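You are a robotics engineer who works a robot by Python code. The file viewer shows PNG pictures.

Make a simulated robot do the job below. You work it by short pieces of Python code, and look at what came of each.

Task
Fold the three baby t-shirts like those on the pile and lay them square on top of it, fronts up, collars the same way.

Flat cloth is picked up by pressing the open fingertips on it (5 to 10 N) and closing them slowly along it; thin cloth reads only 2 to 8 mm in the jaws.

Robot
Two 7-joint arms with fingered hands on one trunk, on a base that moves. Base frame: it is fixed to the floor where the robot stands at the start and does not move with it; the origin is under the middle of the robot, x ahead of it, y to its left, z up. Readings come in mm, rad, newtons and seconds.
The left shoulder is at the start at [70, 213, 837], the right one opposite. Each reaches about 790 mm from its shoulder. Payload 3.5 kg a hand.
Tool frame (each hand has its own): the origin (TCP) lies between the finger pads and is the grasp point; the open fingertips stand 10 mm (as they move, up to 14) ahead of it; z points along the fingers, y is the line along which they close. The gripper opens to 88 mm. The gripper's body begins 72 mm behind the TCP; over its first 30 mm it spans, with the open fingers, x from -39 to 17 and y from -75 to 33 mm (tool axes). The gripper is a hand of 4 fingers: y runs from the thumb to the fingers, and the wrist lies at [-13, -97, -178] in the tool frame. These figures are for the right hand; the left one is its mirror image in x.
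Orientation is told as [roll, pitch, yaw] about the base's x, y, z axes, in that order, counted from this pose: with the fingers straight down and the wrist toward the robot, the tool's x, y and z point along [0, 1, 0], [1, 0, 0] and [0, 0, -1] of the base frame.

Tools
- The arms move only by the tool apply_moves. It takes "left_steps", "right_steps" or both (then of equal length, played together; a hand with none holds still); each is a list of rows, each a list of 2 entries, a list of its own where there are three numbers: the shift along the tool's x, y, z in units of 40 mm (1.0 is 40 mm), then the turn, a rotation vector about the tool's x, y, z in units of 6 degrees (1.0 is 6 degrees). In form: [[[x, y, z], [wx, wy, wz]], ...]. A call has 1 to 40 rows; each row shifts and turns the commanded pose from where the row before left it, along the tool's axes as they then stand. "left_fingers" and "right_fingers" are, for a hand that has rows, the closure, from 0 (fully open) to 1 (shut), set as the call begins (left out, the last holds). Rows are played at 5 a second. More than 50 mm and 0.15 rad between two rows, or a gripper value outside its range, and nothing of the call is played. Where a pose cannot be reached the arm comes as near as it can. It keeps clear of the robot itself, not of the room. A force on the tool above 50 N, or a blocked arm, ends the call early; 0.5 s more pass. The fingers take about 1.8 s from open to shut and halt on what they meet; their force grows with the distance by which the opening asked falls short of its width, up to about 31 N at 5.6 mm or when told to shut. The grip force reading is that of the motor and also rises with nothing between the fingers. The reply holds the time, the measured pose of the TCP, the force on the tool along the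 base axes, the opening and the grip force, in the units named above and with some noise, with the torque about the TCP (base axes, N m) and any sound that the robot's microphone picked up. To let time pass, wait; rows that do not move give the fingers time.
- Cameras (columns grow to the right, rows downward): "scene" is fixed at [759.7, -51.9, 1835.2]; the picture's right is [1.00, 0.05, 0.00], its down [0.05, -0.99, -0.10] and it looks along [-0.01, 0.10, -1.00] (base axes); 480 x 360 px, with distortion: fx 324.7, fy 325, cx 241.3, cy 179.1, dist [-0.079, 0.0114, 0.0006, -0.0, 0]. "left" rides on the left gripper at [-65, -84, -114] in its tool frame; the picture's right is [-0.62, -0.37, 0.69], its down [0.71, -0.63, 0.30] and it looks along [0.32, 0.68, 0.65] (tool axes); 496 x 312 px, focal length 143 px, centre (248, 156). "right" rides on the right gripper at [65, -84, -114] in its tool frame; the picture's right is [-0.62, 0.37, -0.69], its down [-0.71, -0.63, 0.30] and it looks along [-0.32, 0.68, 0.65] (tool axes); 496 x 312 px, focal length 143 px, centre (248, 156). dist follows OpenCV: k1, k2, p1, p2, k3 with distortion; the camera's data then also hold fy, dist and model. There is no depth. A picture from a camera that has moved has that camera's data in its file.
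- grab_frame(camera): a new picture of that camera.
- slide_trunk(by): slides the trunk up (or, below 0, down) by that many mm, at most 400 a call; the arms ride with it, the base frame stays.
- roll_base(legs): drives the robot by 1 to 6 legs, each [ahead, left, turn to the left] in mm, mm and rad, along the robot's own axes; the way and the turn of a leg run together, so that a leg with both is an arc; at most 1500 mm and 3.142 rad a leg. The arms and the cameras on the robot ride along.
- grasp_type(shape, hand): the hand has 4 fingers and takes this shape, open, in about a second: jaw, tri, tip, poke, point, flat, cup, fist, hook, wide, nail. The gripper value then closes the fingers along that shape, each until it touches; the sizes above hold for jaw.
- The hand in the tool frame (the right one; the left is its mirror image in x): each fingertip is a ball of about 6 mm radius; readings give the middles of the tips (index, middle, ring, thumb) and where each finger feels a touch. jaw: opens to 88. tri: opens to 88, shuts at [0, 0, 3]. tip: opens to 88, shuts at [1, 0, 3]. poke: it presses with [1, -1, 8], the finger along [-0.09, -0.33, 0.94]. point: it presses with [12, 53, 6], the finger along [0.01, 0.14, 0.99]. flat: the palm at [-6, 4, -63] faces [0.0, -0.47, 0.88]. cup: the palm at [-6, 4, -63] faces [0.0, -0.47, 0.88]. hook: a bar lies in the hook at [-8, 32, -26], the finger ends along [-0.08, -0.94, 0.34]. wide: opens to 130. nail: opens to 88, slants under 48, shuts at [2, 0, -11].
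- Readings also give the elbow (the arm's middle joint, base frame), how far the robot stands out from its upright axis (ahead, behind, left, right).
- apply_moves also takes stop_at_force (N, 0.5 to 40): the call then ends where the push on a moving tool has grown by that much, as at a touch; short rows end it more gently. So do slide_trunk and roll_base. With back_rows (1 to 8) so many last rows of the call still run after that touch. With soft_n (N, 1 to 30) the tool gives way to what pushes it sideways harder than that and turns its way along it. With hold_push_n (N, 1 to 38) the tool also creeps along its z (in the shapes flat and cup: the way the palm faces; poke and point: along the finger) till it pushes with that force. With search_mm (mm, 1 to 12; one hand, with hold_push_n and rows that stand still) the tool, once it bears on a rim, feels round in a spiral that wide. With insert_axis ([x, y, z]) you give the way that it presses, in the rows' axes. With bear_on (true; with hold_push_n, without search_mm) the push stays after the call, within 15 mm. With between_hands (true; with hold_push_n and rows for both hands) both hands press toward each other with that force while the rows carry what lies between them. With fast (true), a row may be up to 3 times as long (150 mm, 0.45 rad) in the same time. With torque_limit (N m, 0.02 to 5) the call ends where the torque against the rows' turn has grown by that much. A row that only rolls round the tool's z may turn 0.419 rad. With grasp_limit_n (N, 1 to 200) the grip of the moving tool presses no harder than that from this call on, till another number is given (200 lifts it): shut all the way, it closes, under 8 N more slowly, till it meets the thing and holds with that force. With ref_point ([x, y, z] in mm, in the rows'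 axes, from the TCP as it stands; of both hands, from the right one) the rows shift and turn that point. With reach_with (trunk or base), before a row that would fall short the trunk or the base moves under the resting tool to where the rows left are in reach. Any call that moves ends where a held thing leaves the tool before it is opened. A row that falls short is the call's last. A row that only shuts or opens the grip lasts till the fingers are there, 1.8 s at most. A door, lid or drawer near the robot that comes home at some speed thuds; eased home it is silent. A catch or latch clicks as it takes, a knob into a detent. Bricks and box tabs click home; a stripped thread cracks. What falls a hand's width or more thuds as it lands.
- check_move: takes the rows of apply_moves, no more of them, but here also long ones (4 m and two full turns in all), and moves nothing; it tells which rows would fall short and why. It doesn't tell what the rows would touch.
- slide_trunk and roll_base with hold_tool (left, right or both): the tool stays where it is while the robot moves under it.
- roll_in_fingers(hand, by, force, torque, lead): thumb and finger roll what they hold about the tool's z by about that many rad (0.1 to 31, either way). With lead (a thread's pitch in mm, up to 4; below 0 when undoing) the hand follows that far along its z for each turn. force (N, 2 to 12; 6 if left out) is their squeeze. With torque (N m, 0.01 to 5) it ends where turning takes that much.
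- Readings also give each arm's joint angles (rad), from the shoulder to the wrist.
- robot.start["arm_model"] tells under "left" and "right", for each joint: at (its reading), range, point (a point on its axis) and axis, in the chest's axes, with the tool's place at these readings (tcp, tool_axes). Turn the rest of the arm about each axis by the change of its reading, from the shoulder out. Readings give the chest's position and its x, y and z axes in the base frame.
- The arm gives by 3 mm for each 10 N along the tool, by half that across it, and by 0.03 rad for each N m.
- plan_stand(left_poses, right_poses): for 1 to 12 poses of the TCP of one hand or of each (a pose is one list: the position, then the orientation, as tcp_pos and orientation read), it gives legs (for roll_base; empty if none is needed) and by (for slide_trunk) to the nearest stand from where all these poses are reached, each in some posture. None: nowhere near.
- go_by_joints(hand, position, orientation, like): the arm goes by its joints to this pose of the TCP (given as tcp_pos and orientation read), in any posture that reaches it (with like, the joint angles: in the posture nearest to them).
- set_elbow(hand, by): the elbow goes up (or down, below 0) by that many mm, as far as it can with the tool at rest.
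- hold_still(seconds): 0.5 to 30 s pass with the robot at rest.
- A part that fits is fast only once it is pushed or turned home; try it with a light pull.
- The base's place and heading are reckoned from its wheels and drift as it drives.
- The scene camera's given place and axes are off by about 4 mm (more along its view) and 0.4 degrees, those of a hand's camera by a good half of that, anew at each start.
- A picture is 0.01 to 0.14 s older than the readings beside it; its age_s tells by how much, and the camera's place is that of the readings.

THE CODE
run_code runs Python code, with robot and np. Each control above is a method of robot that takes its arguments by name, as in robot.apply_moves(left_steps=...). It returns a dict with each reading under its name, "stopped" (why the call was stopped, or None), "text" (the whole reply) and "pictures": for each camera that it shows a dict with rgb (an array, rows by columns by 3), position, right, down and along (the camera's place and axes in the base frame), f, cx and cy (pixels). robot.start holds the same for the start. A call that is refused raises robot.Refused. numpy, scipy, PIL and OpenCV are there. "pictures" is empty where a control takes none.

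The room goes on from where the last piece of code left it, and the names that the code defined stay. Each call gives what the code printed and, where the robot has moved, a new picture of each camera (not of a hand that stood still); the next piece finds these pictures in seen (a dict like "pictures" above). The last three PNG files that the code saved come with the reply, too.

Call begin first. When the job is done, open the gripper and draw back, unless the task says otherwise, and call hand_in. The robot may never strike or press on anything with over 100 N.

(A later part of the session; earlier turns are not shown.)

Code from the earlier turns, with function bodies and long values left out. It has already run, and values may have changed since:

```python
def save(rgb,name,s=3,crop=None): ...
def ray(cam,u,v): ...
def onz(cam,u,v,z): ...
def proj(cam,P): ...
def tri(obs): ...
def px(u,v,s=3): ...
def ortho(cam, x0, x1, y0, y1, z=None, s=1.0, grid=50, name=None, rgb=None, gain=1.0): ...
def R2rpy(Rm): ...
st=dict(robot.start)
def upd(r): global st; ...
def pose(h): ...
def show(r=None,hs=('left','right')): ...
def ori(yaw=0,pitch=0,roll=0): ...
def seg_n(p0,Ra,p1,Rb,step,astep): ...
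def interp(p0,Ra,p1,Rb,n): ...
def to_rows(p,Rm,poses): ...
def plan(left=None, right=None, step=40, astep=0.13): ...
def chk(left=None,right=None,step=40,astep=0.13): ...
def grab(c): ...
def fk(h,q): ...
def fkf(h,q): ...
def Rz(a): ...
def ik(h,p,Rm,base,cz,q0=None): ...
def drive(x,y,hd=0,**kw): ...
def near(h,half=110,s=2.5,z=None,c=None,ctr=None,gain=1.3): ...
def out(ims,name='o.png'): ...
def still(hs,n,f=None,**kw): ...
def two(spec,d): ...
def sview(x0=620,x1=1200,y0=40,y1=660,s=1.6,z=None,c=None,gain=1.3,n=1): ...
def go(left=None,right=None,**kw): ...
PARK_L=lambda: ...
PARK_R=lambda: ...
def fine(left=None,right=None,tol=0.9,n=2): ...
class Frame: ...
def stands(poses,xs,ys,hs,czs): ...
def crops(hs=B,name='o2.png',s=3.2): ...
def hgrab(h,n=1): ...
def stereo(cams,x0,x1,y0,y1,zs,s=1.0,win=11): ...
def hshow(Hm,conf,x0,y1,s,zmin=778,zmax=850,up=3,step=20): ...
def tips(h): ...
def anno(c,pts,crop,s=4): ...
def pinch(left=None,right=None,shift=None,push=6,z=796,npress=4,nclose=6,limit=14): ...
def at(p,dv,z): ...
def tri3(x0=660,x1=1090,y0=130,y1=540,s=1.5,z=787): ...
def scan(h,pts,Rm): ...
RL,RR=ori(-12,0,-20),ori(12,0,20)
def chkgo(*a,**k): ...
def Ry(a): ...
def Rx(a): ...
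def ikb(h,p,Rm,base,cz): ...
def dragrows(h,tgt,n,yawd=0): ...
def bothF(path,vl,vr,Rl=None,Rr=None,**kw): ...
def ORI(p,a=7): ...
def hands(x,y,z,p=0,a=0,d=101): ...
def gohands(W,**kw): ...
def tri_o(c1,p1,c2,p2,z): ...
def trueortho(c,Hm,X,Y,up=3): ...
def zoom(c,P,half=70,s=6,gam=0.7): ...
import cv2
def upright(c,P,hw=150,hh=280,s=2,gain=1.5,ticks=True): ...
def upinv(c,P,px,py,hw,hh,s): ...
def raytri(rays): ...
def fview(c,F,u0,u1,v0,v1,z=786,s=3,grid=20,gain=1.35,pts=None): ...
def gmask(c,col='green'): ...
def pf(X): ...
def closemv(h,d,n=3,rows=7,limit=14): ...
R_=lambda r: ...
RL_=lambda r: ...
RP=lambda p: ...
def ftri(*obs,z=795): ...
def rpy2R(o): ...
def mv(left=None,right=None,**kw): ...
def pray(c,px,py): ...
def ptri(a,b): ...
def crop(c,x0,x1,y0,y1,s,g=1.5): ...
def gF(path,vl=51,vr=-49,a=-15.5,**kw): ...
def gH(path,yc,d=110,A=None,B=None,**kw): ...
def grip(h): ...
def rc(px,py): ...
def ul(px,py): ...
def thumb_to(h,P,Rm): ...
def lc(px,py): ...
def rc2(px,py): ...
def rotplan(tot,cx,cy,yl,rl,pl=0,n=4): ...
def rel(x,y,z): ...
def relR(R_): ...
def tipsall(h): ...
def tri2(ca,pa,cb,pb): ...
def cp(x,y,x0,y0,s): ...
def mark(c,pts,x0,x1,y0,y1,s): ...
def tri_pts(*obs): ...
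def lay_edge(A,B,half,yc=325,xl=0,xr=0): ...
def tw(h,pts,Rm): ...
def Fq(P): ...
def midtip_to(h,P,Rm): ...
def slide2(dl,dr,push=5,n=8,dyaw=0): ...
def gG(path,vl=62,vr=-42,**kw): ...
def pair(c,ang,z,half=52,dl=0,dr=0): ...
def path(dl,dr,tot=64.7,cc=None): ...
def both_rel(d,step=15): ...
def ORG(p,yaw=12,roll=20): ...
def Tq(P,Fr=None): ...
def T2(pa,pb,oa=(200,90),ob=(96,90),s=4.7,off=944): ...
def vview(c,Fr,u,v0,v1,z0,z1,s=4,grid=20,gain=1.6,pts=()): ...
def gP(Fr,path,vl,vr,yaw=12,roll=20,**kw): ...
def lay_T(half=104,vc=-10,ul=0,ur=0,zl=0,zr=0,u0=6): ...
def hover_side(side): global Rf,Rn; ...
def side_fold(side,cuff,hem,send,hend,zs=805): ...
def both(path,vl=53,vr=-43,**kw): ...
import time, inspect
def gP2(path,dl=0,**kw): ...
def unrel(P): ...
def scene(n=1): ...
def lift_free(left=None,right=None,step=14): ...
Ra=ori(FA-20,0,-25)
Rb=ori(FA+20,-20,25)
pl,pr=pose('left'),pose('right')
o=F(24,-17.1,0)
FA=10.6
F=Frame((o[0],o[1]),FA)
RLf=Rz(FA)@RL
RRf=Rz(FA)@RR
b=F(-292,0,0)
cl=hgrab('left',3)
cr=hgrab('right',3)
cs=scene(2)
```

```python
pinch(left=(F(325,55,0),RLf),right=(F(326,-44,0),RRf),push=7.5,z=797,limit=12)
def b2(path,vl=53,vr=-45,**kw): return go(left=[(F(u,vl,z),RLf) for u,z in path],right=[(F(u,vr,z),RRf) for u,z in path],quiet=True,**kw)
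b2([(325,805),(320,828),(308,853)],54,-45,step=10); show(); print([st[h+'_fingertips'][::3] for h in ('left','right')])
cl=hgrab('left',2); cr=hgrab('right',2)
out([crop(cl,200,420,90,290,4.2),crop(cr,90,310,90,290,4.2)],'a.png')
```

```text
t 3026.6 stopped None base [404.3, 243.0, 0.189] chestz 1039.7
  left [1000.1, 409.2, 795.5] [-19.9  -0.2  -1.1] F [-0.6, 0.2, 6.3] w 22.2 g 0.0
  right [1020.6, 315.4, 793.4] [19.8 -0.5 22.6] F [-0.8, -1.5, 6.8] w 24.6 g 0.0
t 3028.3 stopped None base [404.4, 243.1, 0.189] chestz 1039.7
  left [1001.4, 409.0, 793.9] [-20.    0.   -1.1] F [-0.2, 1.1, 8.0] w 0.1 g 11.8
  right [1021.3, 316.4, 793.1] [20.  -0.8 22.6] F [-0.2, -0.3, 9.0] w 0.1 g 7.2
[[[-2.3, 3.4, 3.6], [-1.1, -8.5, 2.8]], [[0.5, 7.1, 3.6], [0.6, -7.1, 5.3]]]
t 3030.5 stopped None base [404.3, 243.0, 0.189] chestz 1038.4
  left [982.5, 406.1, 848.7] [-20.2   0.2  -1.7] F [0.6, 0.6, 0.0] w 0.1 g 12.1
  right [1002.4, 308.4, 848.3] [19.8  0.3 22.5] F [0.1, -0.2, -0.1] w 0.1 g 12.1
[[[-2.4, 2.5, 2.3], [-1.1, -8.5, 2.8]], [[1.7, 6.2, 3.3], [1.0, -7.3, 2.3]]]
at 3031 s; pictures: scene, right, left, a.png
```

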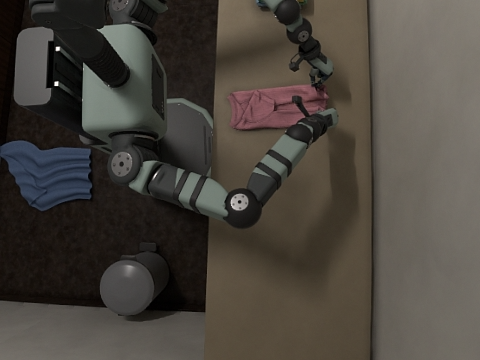

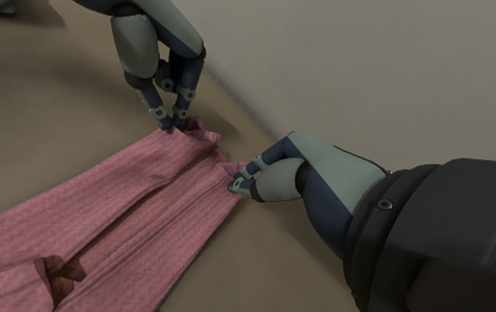

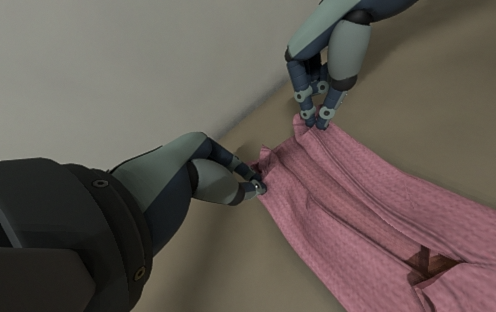

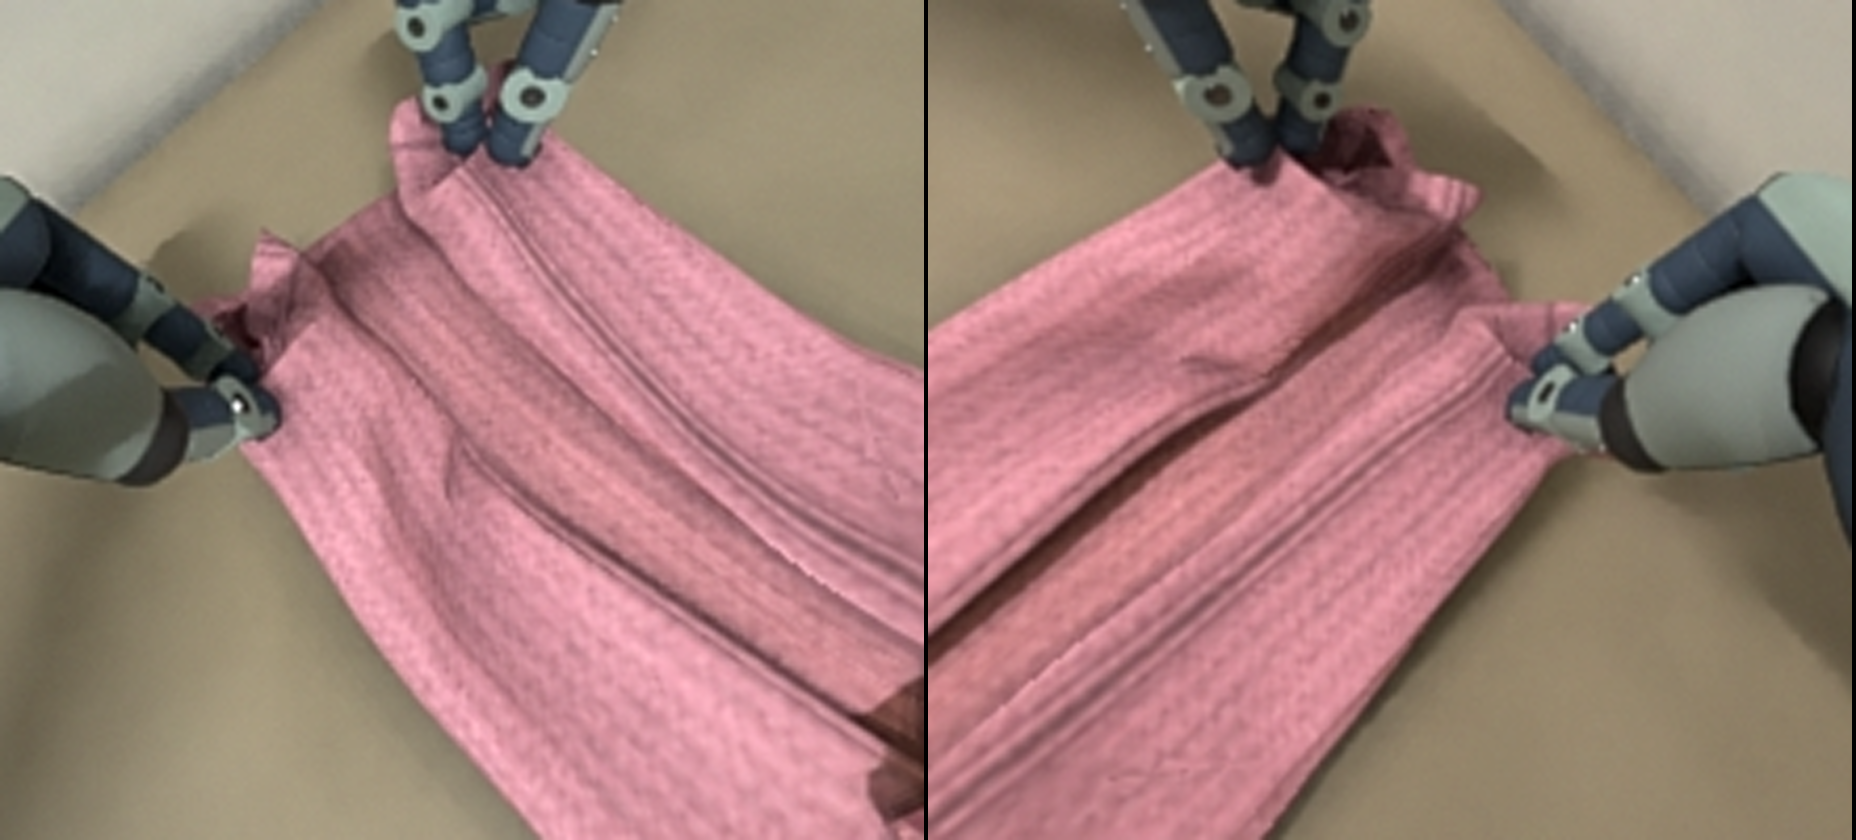

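```python
cs0=scene(2)
b2([(286,874),(254,892),(227,901),(201,903)],53,-46,step=14); show()
upd(robot.roll_base(legs=[[-80,0,0]],hold_tool='both')); show()
b2([(175,896),(148,880),(127,859),(113,843)],52,-47,step=12); show(); print([st[h+'_fingertips'][::3] for h in ('left','right')])
cl=hgrab('left',2); cr=hgrab('right',2); cs=scene(2)
out([fview(cs0,F,0,120,-100,100,z=790,s=3),fview(cl,F,0,240,-100,100,z=792,s=3),fview(cr,F,0,240,-100,100,z=792,s=3)],'a.png')
out([fview(cs,F,0,260,-100,100,z=800,s=3)],'b.png')
```

```text
t 3033.3 stopped None base [404.3, 243.0, 0.189] chestz 1037.3
  left [881.5, 385.6, 903.0] [-20.   -0.2  -1.2] F [0.0, 0.2, 0.2] w 0.1 g 12.0
  right [898.4, 289.4, 902.7] [20.3  0.2 22.4] F [0.7, -0.5, -0.2] w 0.1 g 11.8
t 3035.4 stopped None base [324.1, 231.2, 0.191] chestz 1039.0
  left [879.8, 384.5, 900.7] [-20.   -0.4  -1.2] F [0.0, -0.2, 0.4] w 0.1 g 11.7
  right [896.4, 289.7, 902.9] [20.2  0.3 22.5] F [0.9, 1.1, -0.1] w 0.1 g 12.1
t 3038.0 stopped None base [324.4, 231.3, 0.191] chestz 1039.5
  left [793.0, 369.2, 844.7] [-20.1   0.2  -1.3] F [0.6, 0.0, 0.0] w 0.1 g 11.5
  right [812.4, 271.4, 842.9] [20.2 -0.3 22.5] F [-0.9, -0.7, 0.6] w 0.1 g 12.0
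[[[-2.4, 2.5, 2.3], [-1.1, -8.5, 2.8]], [[1.7, 6.2, 3.3], [1.0, -7.3, 2.3]]]
at 3038 s; pictures: scene, right, left, a.png, b.png
```

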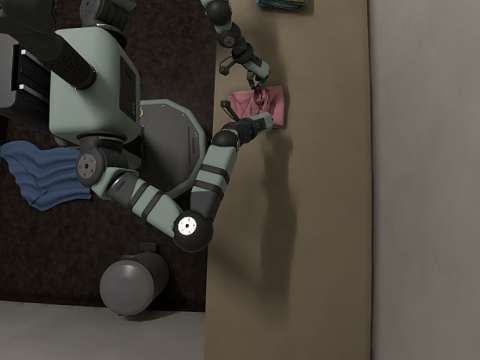

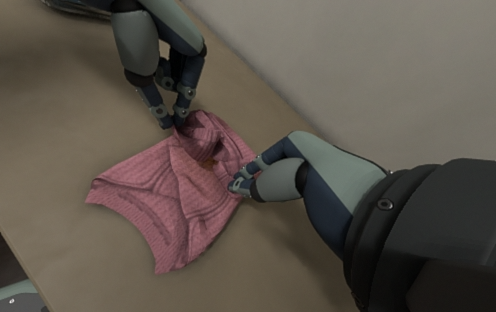

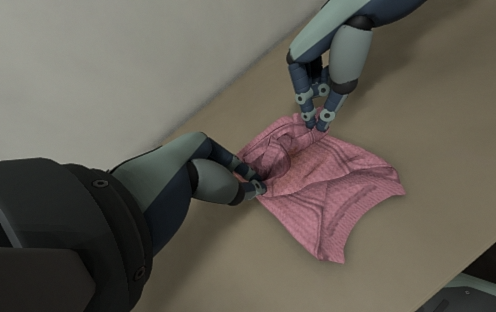

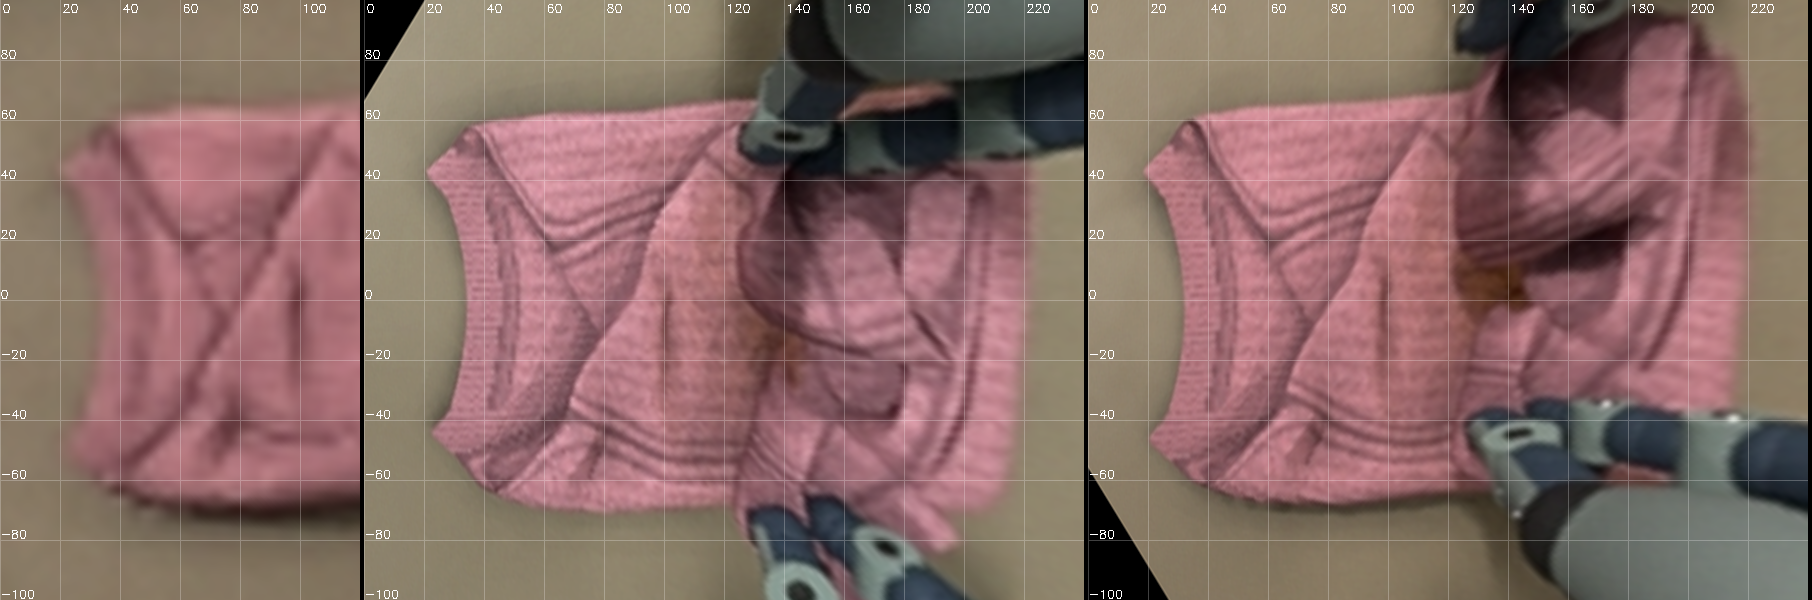

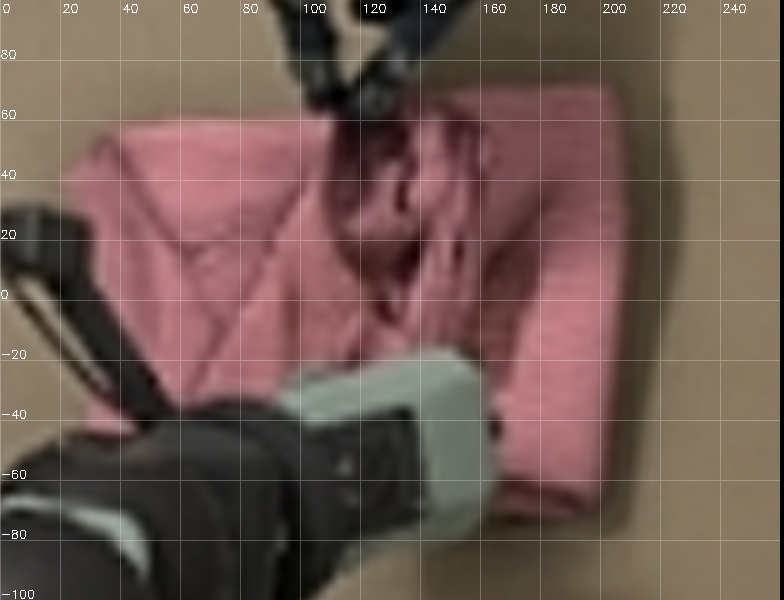

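```python
import time
show()
```

```text
t 3038.0 stopped None base [324.4, 231.3, 0.191] chestz 1039.5
  left [793.0, 369.2, 844.7] [-20.1   0.2  -1.3] F [0.6, 0.0, 0.0] w 0.1 g 11.5
  right [812.4, 271.4, 842.9] [20.2 -0.3 22.5] F [-0.9, -0.7, 0.6] w 0.1 g 12.0
at 3038 s; pictures: none, as the robot has not moved
```

```python
b2([(100,830)],52,-47); show()
cs=scene(2); cl=hgrab('left'); cr=hgrab('right')
out([fview(cs,F,-20,280,-120,120,z=795,s=3,gain=1.2)],'a.png')
out([cv2.resize(cl['rgb'],None,fx=1.9,fy=1.9),cv2.resize(cr['rgb'],None,fx=1.9,fy=1.9)],'b.png')
```

```text
t 3039.7 stopped None base [324.4, 231.3, 0.191] chestz 1039.2
  left [780.3, 366.8, 830.2] [-20.1   0.3  -1.3] F [-0.1, -0.4, 0.0] w 0.1 g 11.8
  right [798.2, 269.1, 829.8] [19.8  0.5 22.6] F [0.7, 0.1, -0.2] w 0.1 g 12.0
at 3040 s; pictures: scene, right, left, a.png, b.png
```

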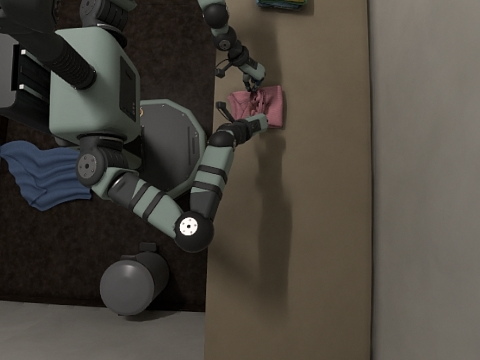

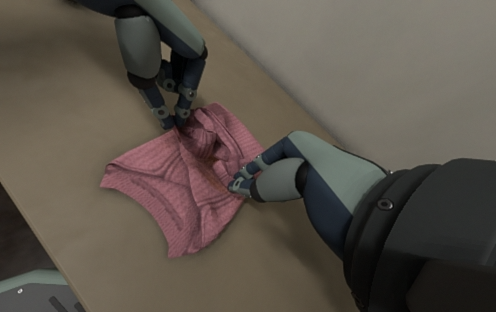

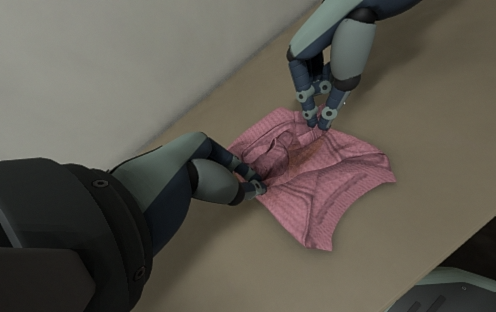

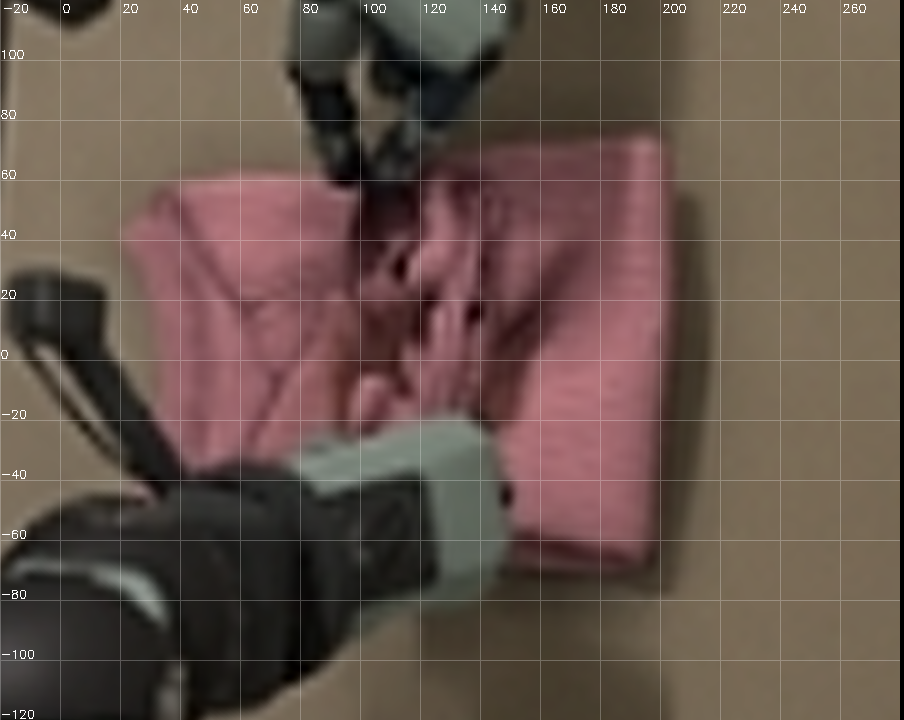

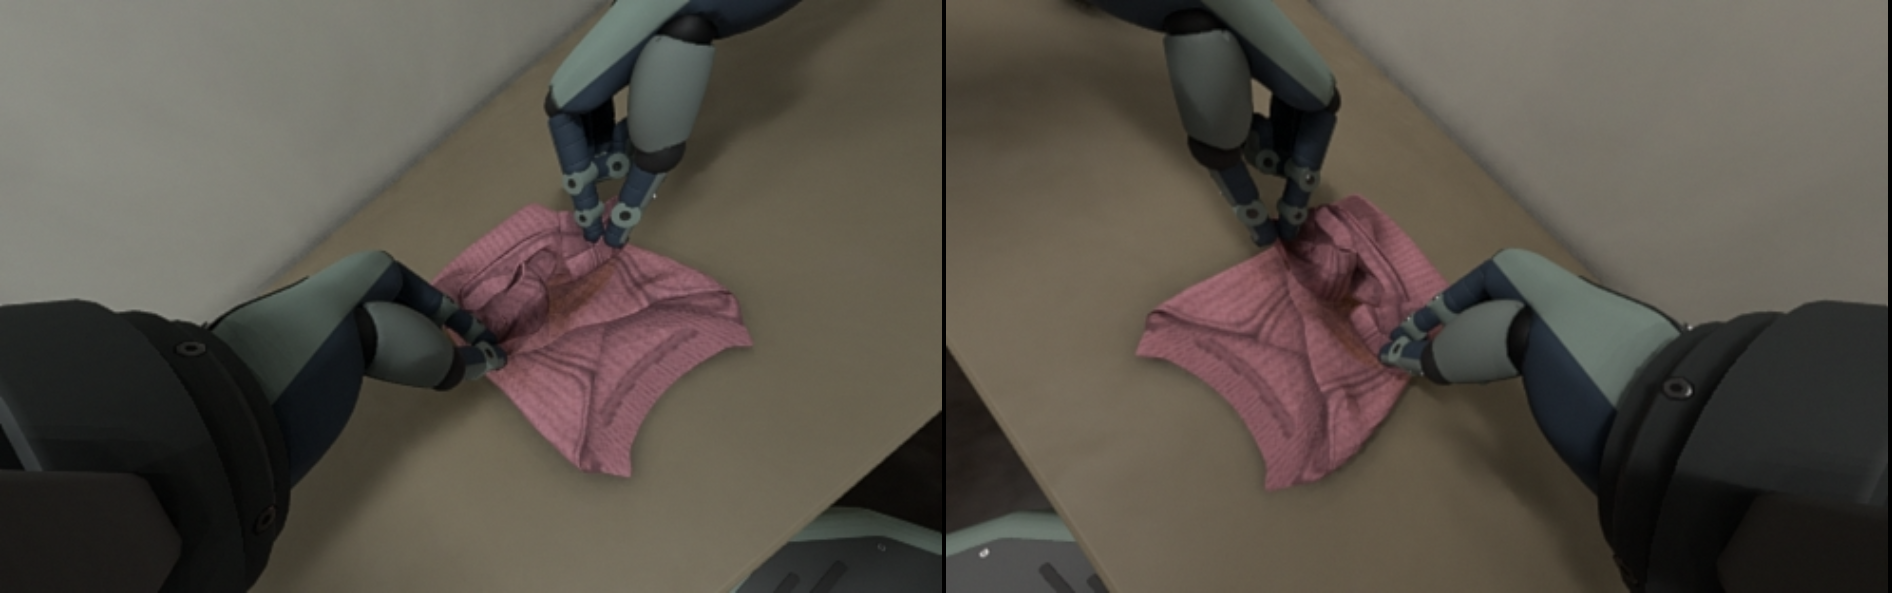

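```python
b2([(85,826)],52,-47); show()
cs=scene(2); cl=hgrab('left'); cr=hgrab('right')
out([fview(cs,F,-20,280,-120,120,z=795,s=3,gain=1.2)],'a.png')
out([crop(cl,180,440,70,280,3.5,1.4),crop(cr,70,330,70,280,3.5,1.4)],'b.png')
```

```text
t 3040.5 stopped None base [324.4, 231.3, 0.191] chestz 1039.2
  left [768.0, 362.6, 825.7] [-19.9  -0.2  -1.8] F [0.7, -0.1, -0.2] w 0.1 g 12.2
  right [784.0, 266.7, 825.6] [20.2 -0.2 22.5] F [0.4, 0.0, -0.9] w 0.1 g 11.8
at 3041 s; pictures: scene, right, left, a.png, b.png
```

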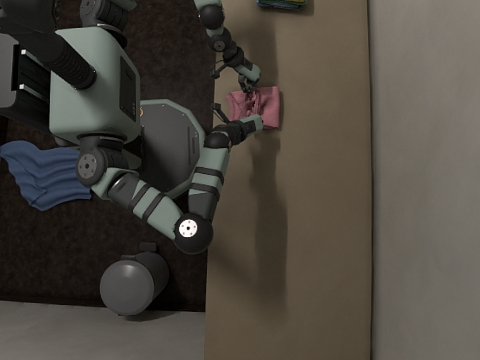

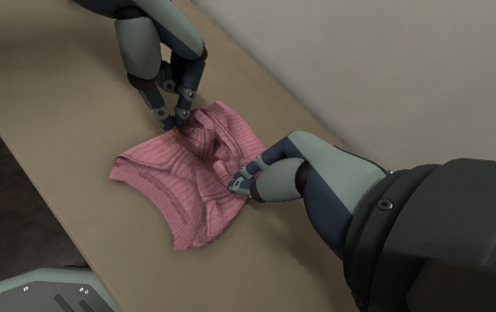

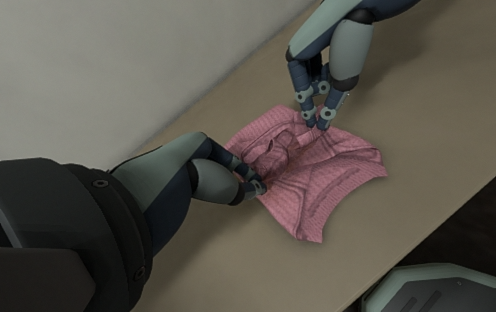

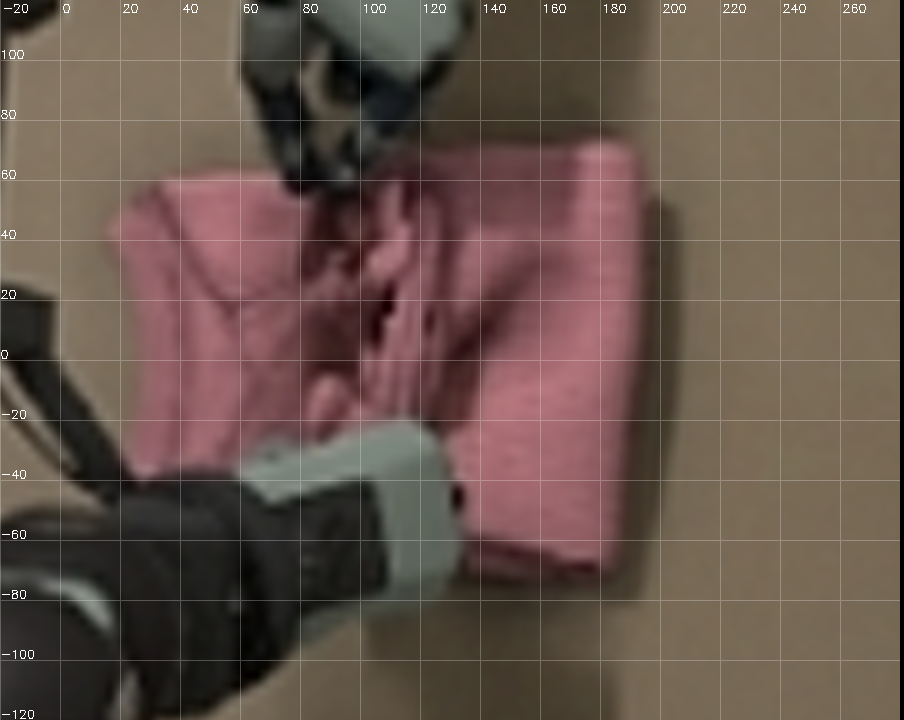

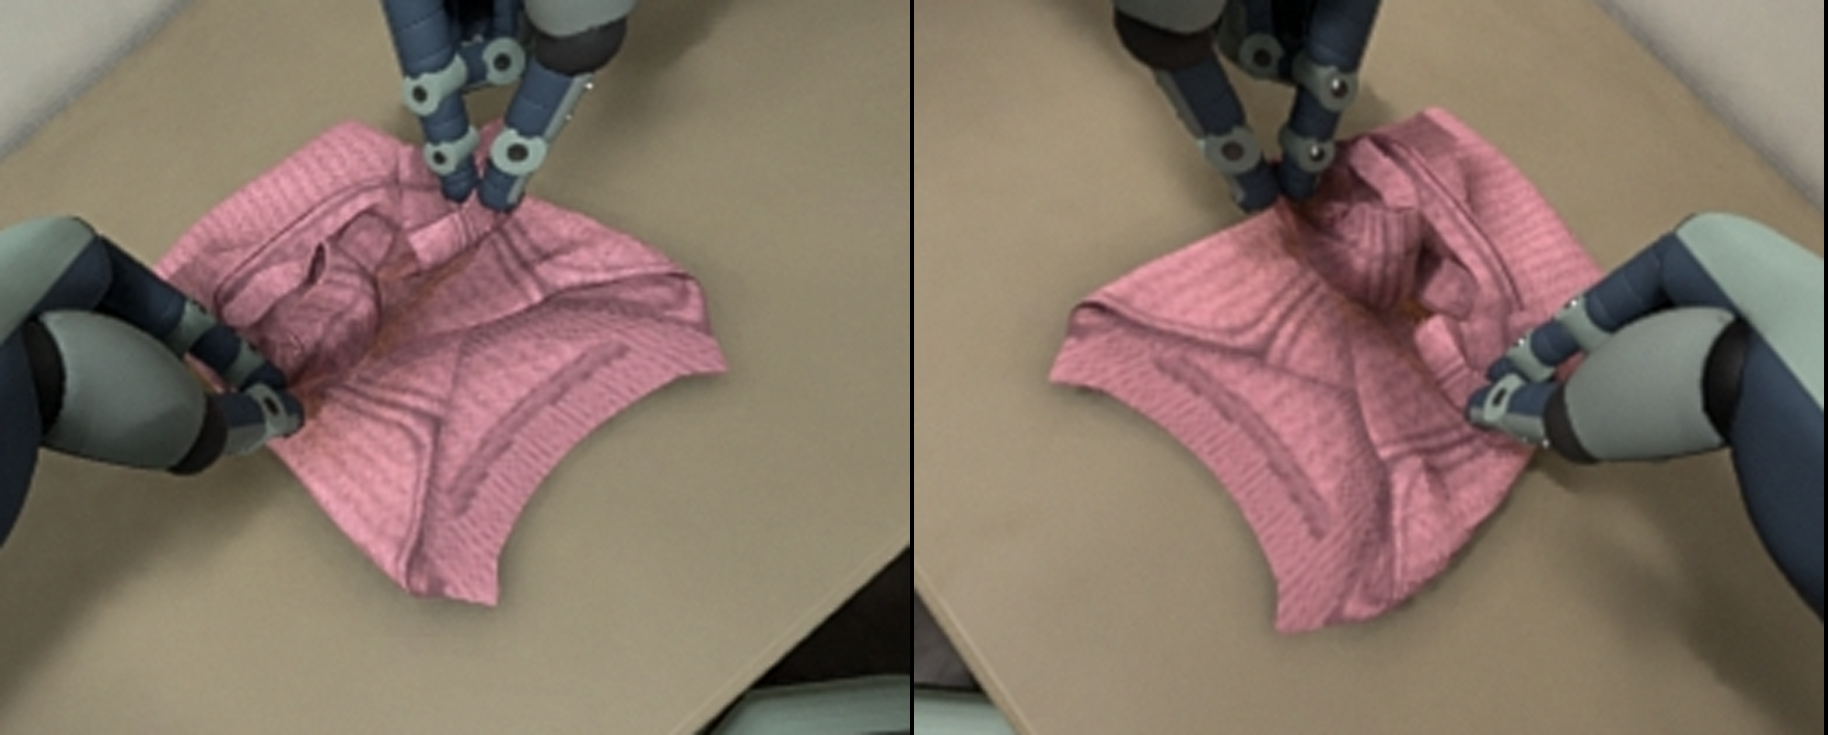

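```python
b2([(82,820)],53,-48); 
still(('left','right'),4,f=0.66); show()
lift_free(left=[(F(82,56,850),RLf),(F(82,75,900),RLf)],right=[(F(82,-51,850),RRf),(F(82,-70,900),RRf)],step=14)
go(left=[(F(130,110,900),RLf)],right=[(F(130,-110,900),RRf)],quiet=True)
cs=scene(2); cl=hgrab('left',2); cr=hgrab('right',2)
out([fview(cs,F,-20,240,-110,110,z=800,s=3,gain=1.2),fview(cl,F,-20,240,-110,110,z=800,s=3,gain=1.4)],'a.png')
out([crop(cl,220,440,100,290,4,1.4),crop(cr,60,280,100,290,4,1.4)],'b.png')
```

```text
t 3043.1 stopped None base [324.4, 231.3, 0.191] chestz 1037.1
  left [762.0, 365.2, 819.4] [-19.9  -0.1  -1.3] F [-0.2, 0.1, 0.3] w 30.8 g 0.1
  right [782.7, 264.2, 820.7] [19.8  0.  23. ] F [-0.6, -0.3, 0.2] w 31.5 g 0.0
at 3046 s; pictures: scene, right, left, a.png, b.png
```

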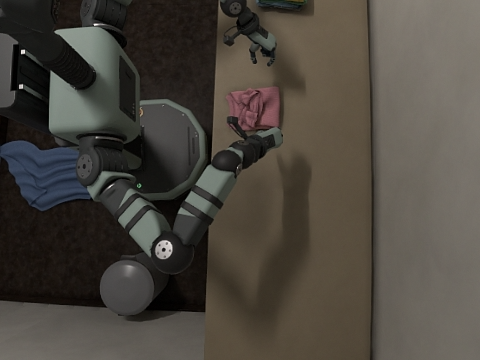

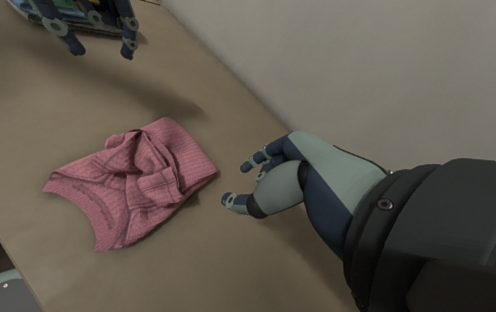

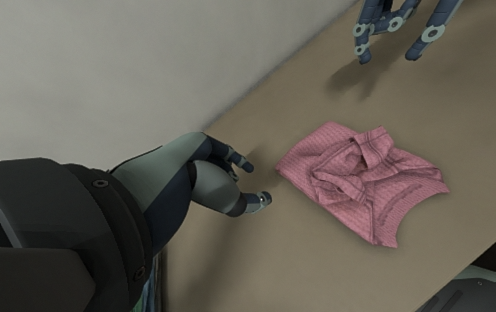

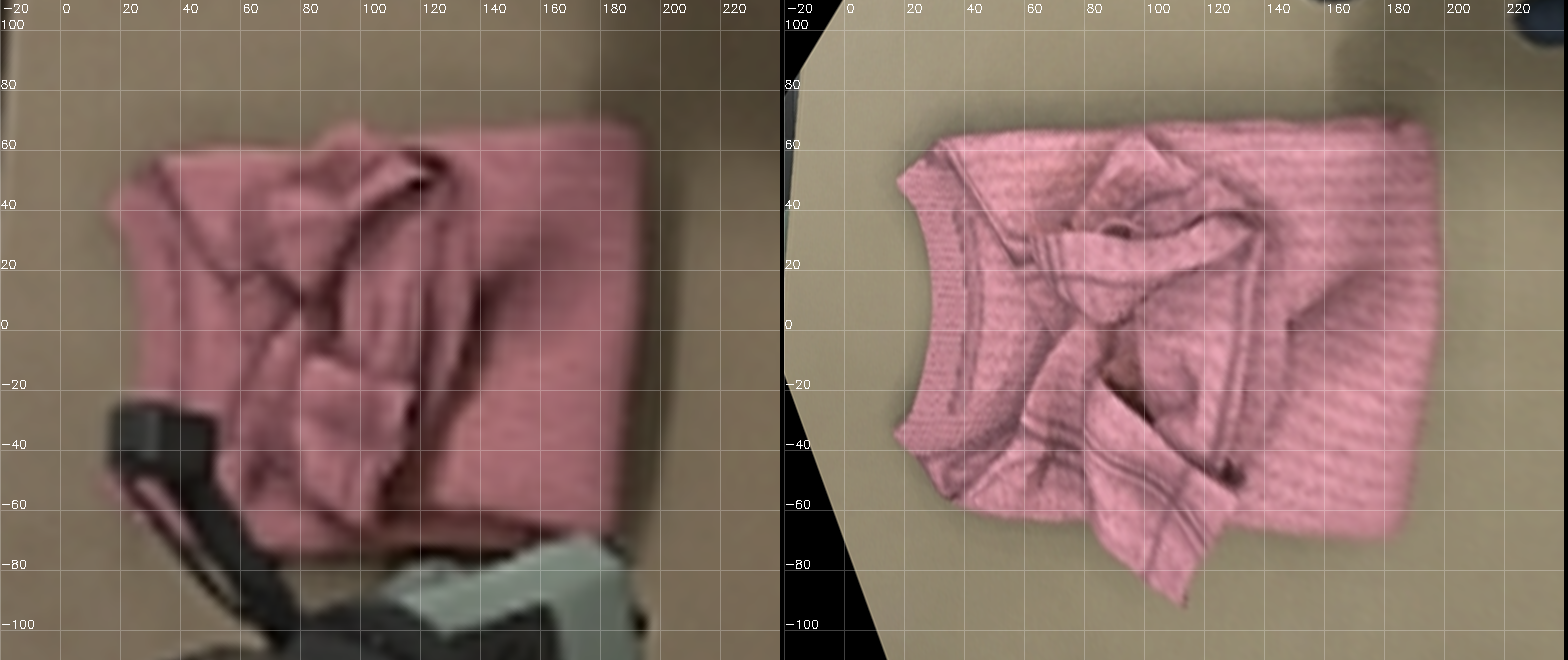

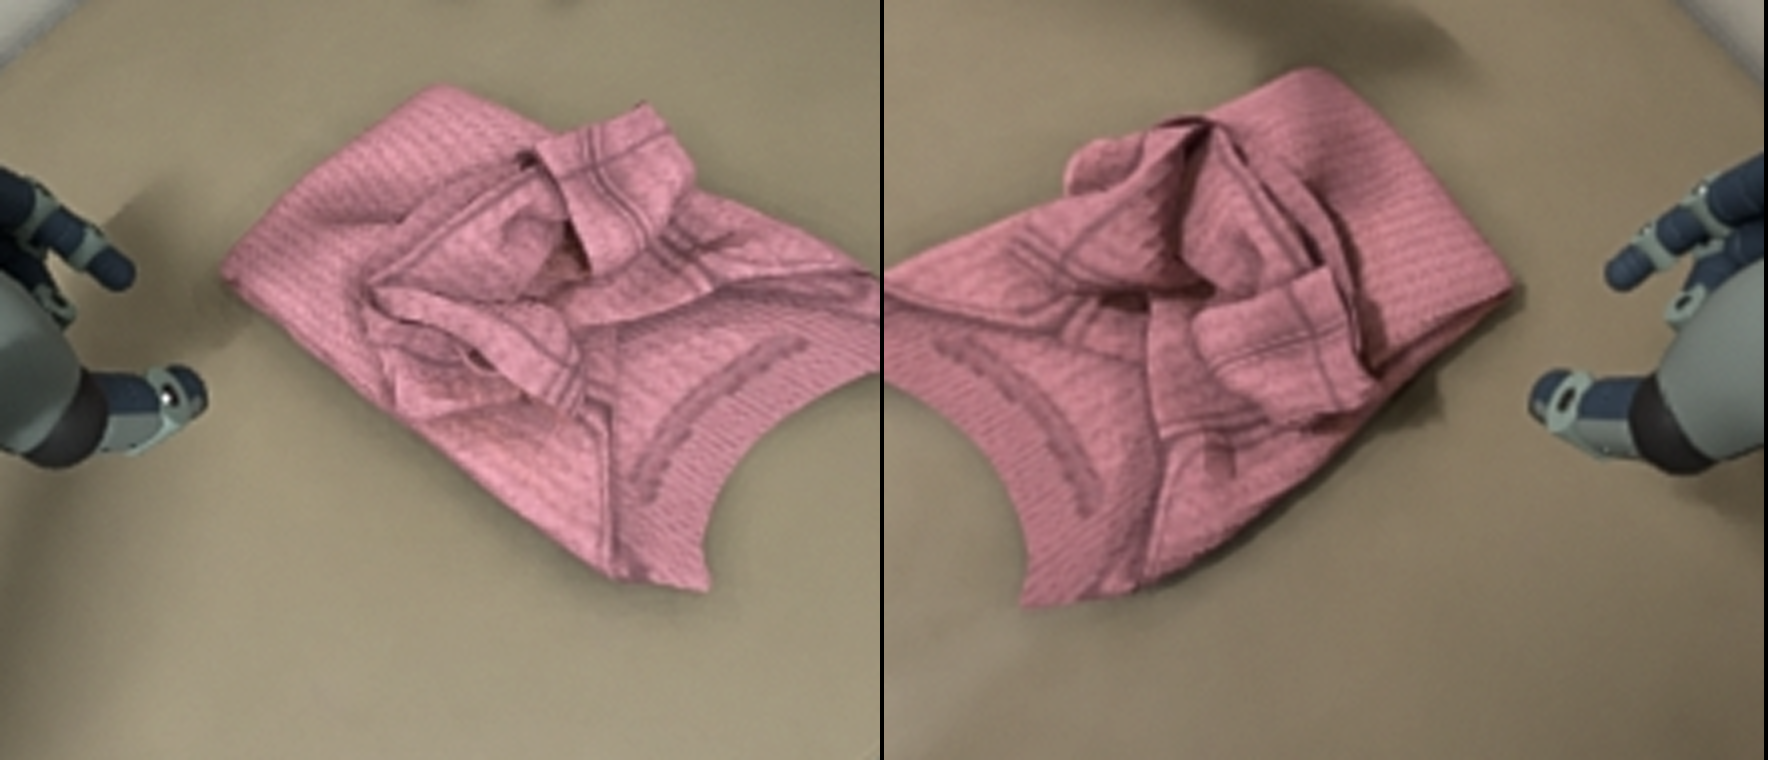

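```python
def T2(a,b,al=(220,100,4),ar=(60,100,4)):
    pl=(al[0]+a[0]/al[2],al[1]+a[1]/al[2]); pr=(ar[0]+b[0]/ar[2],ar[1]+b[1]/ar[2])
    return tri2(cl,pl,cr,pr)
for n,a,b in (('Lcorner',(372,292),(321,122)),('Rflap inner top',(538,145),(444,268)),('Rflap outer top',(645,103),(491,385)),('collarL',(710,590),(0,280)),('Lflap tip',(578,412),(135,262)),('Rflap low',(592,272),(312,315)),('foldL',(222,272),(425,70)),('foldR',(440,87),(630,288))):
    try:
        r=T2(a,b); print(n,r if not isinstance(r,tuple) else (Fq(r[0]),r[1:]))
    except Exception as e: print(n,e)
```

```text
Lcorner (array([121.7,  45. , 831.8]), ([0.0, 0.0],))
Rflap inner top (array([114.2, -28.7, 838.4]), ([0.6, 0.6],))
Rflap outer top (array([102.6, -67. , 827.4]), ([0.8, 0.8],))
collarL (array([ 26.4,  51.1, 808.2]), ([8.7, 8.7],))
Lflap tip (array([ 59.6,  34.1, 814.6]), ([0.6, 0.6],))
Rflap low (array([ 82.3,  -9. , 813.9]), ([0.2, 0.2],))
foldL (array([182.4,  70. , 809.6]), ([1.5, 1.5],))
foldR (array([180.8, -67.5, 798. ]), ([0.3, 0.3],))
at 3046 s; pictures: none, as the robot has not moved
```

```python
RLc=Rz(FA)@ori(-20,0,-28); RRc=Rz(FA)@ori(20,0,28)
def c2(path,vl,vr,**kw): return go(left=[(F(u,vl,z),RLc) for u,z in path],right=[(F(u,vr,z),RRc) for u,z in path],quiet=True,**kw)
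go(left=[(F(150,70,880),RLc)],right=[(F(150,-70,880),RRc)],quiet=True,lf=0.97,rf=0.97)
c2([(152,860),(152,835)],33,-30,step=20); show()
c2([(150,823)],33,-30,step=8,stop_at_force=2.5); show()
cl=hgrab('left',2); cr=hgrab('right',2)
out([crop(cl,180,440,70,280,3.5,1.4),crop(cr,60,320,70,280,3.5,1.4)],'b.png')
```

```text
t 3048.7 stopped None base [324.4, 231.3, 0.191] chestz 1038.9
  left [831.7, 356.0, 834.8] [-28.    0.1  -9.3] F [-0.4, -0.1, 0.0] w 5.3 g 12.1
  right [848.0, 294.7, 834.9] [27.6  0.2 30.5] F [0.2, -0.2, -0.3] w 3.6 g 0.0
t 3049.8 stopped None base [324.4, 231.3, 0.191] chestz 1037.7
  left [835.3, 357.1, 823.8] [-28.    0.1  -9.9] F [0.3, -0.2, 0.1] w 5.3 g 11.9
  right [844.3, 295.6, 822.5] [28.1  0.1 30.5] F [-0.2, -0.2, 0.0] w 4.3 g 0.0
at 3050 s; pictures: scene, right, left, b.png
```

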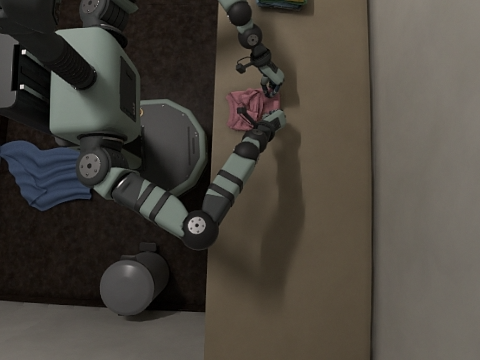

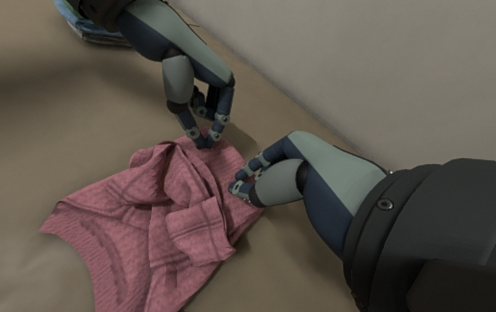

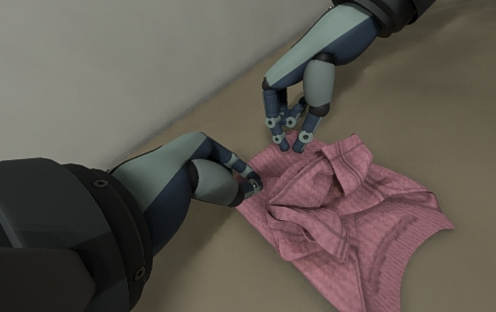

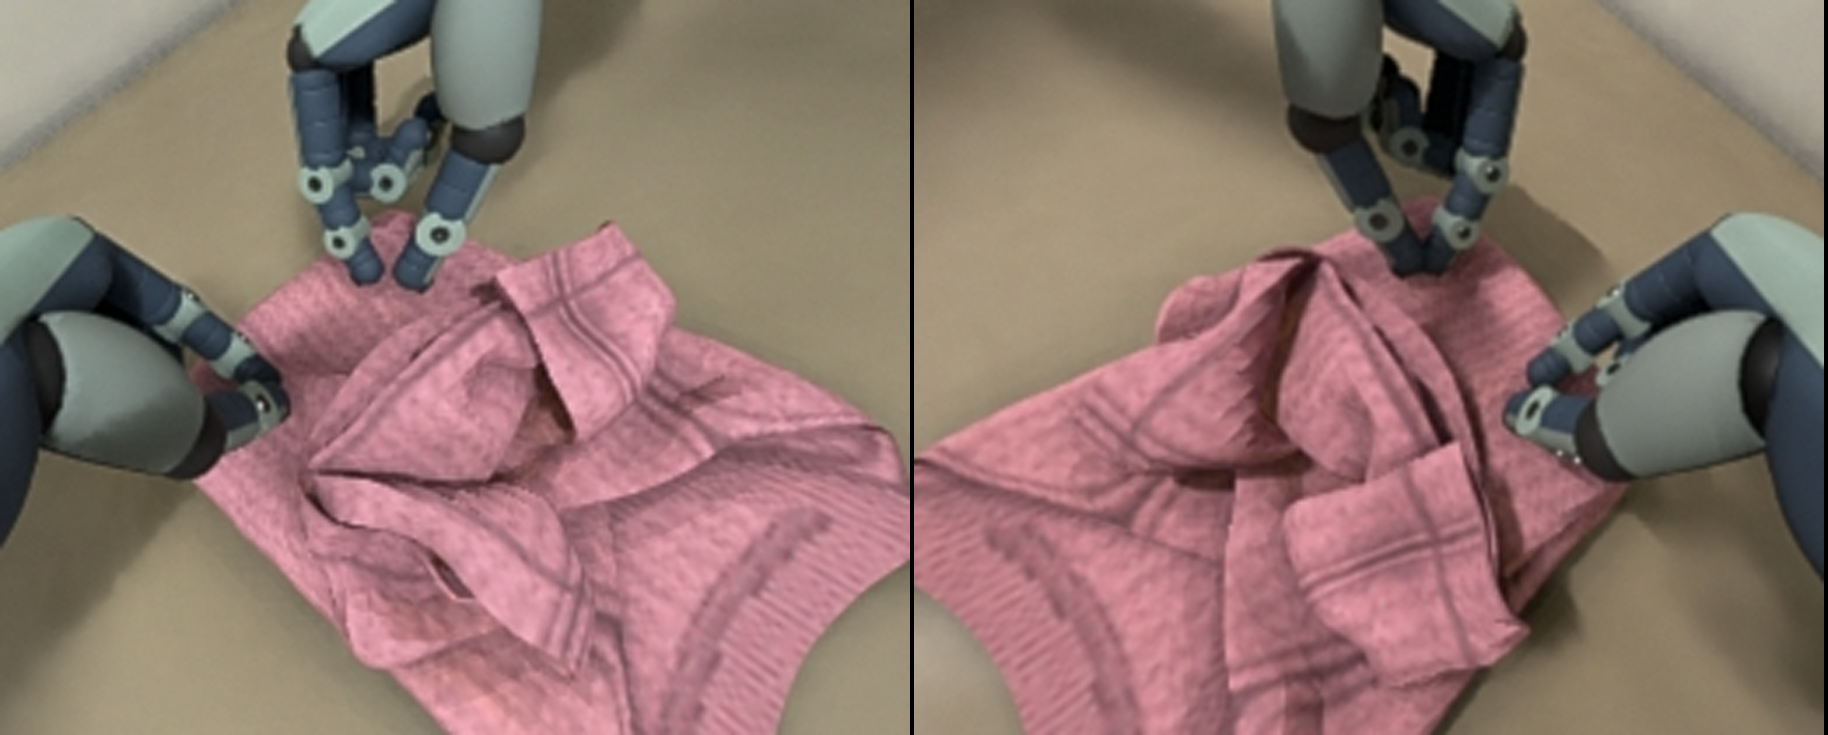

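```python
c2([(150,817),(125,817),(100,820)],34,-33,step=8); show()
cl=hgrab('left',2); cr=hgrab('right',2)
out([crop(cl,180,440,70,280,3.5,1.4),crop(cr,60,320,70,280,3.5,1.4)],'b.png')
```

```text
Traceback (most recent call last):
  File "code538", line 1, in <module>
    c2([(150,817),(125,817),(100,820)],34,-33,step=8); show()
    ~~^^^^^^^^^^^^^^^^^^^^^^^^^^^^^^^^^^^^^^^^^^^^^^^
  File "code537", line 2, in c2
    def c2(path,vl,vr,**kw): return go(left=[(F(u,vl,z),RLc) for u,z in path],right=[(F(u,vr,z),RRc) for u,z in path],quiet=True,**kw)
                                    ~~^^^^^^^^^^^^^^^^^^^^^^^^^^^^^^^^^^^^^^^^^^^^^^^^^^^^^^^^^^^^^^^^^^^^^^^^^^^^^^^^^^^^^^^^^^^^^^^^
  File "code23", line 3, in go
    def go(left=None,right=None,**kw): return _go(left,right,**kw)
                                              ~~~^^^^^^^^^^^^^^^^^
  File "code18", line 15, in go
    if r['stopped'] and 'stop_at_force' not in kw: raise RuntimeError(r['stopped'])
                                                   ^^^^^^^^^^^^^^^^^^^^^^^^^^^^^^^^
RuntimeError: stopped in row 8 (left hand): the held thing left the tool; the commanded pose is now the measured one
at 3052 s; pictures: scene, right, left
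```

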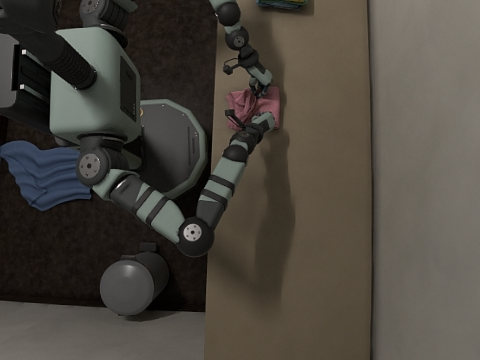

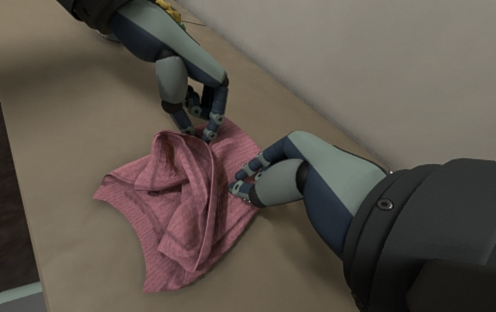

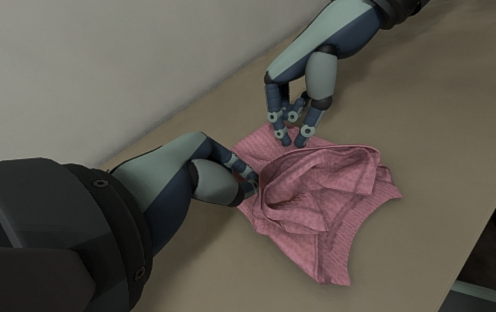

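```python
show(); print(Fq(pose('left')[0]),Fq(pose('right')[0]))
cl=hgrab('left',2); cr=hgrab('right',2); cs=scene(2)
out([crop(cl,180,440,90,300,3.5,1.4),crop(cr,60,320,90,300,3.5,1.4)],'b.png')
out([fview(cs,F,-20,240,-110,110,z=800,s=3,gain=1.2)],'a.png')
```

```text
t 3051.8 stopped stopped in row 8 (left hand): the held thing left the tool; the commanded pose is now the measured one base [324.4, 231.3, 0.191] chestz 1037.7
  left [799.6, 353.7, 816.3] [-27.8  -0.2  -9.3] F [0.6, -0.5, -0.8] w 5.3 g 12.2
  right [812.1, 285.7, 817.9] [28.1  0.1 30.5] F [-0.2, 0.6, -0.8] w 4.3 g 0.0
[116.2  36.  816.3] [115.9 -33.2 817.9]
at 3052 s; pictures: b.png, a.png
```

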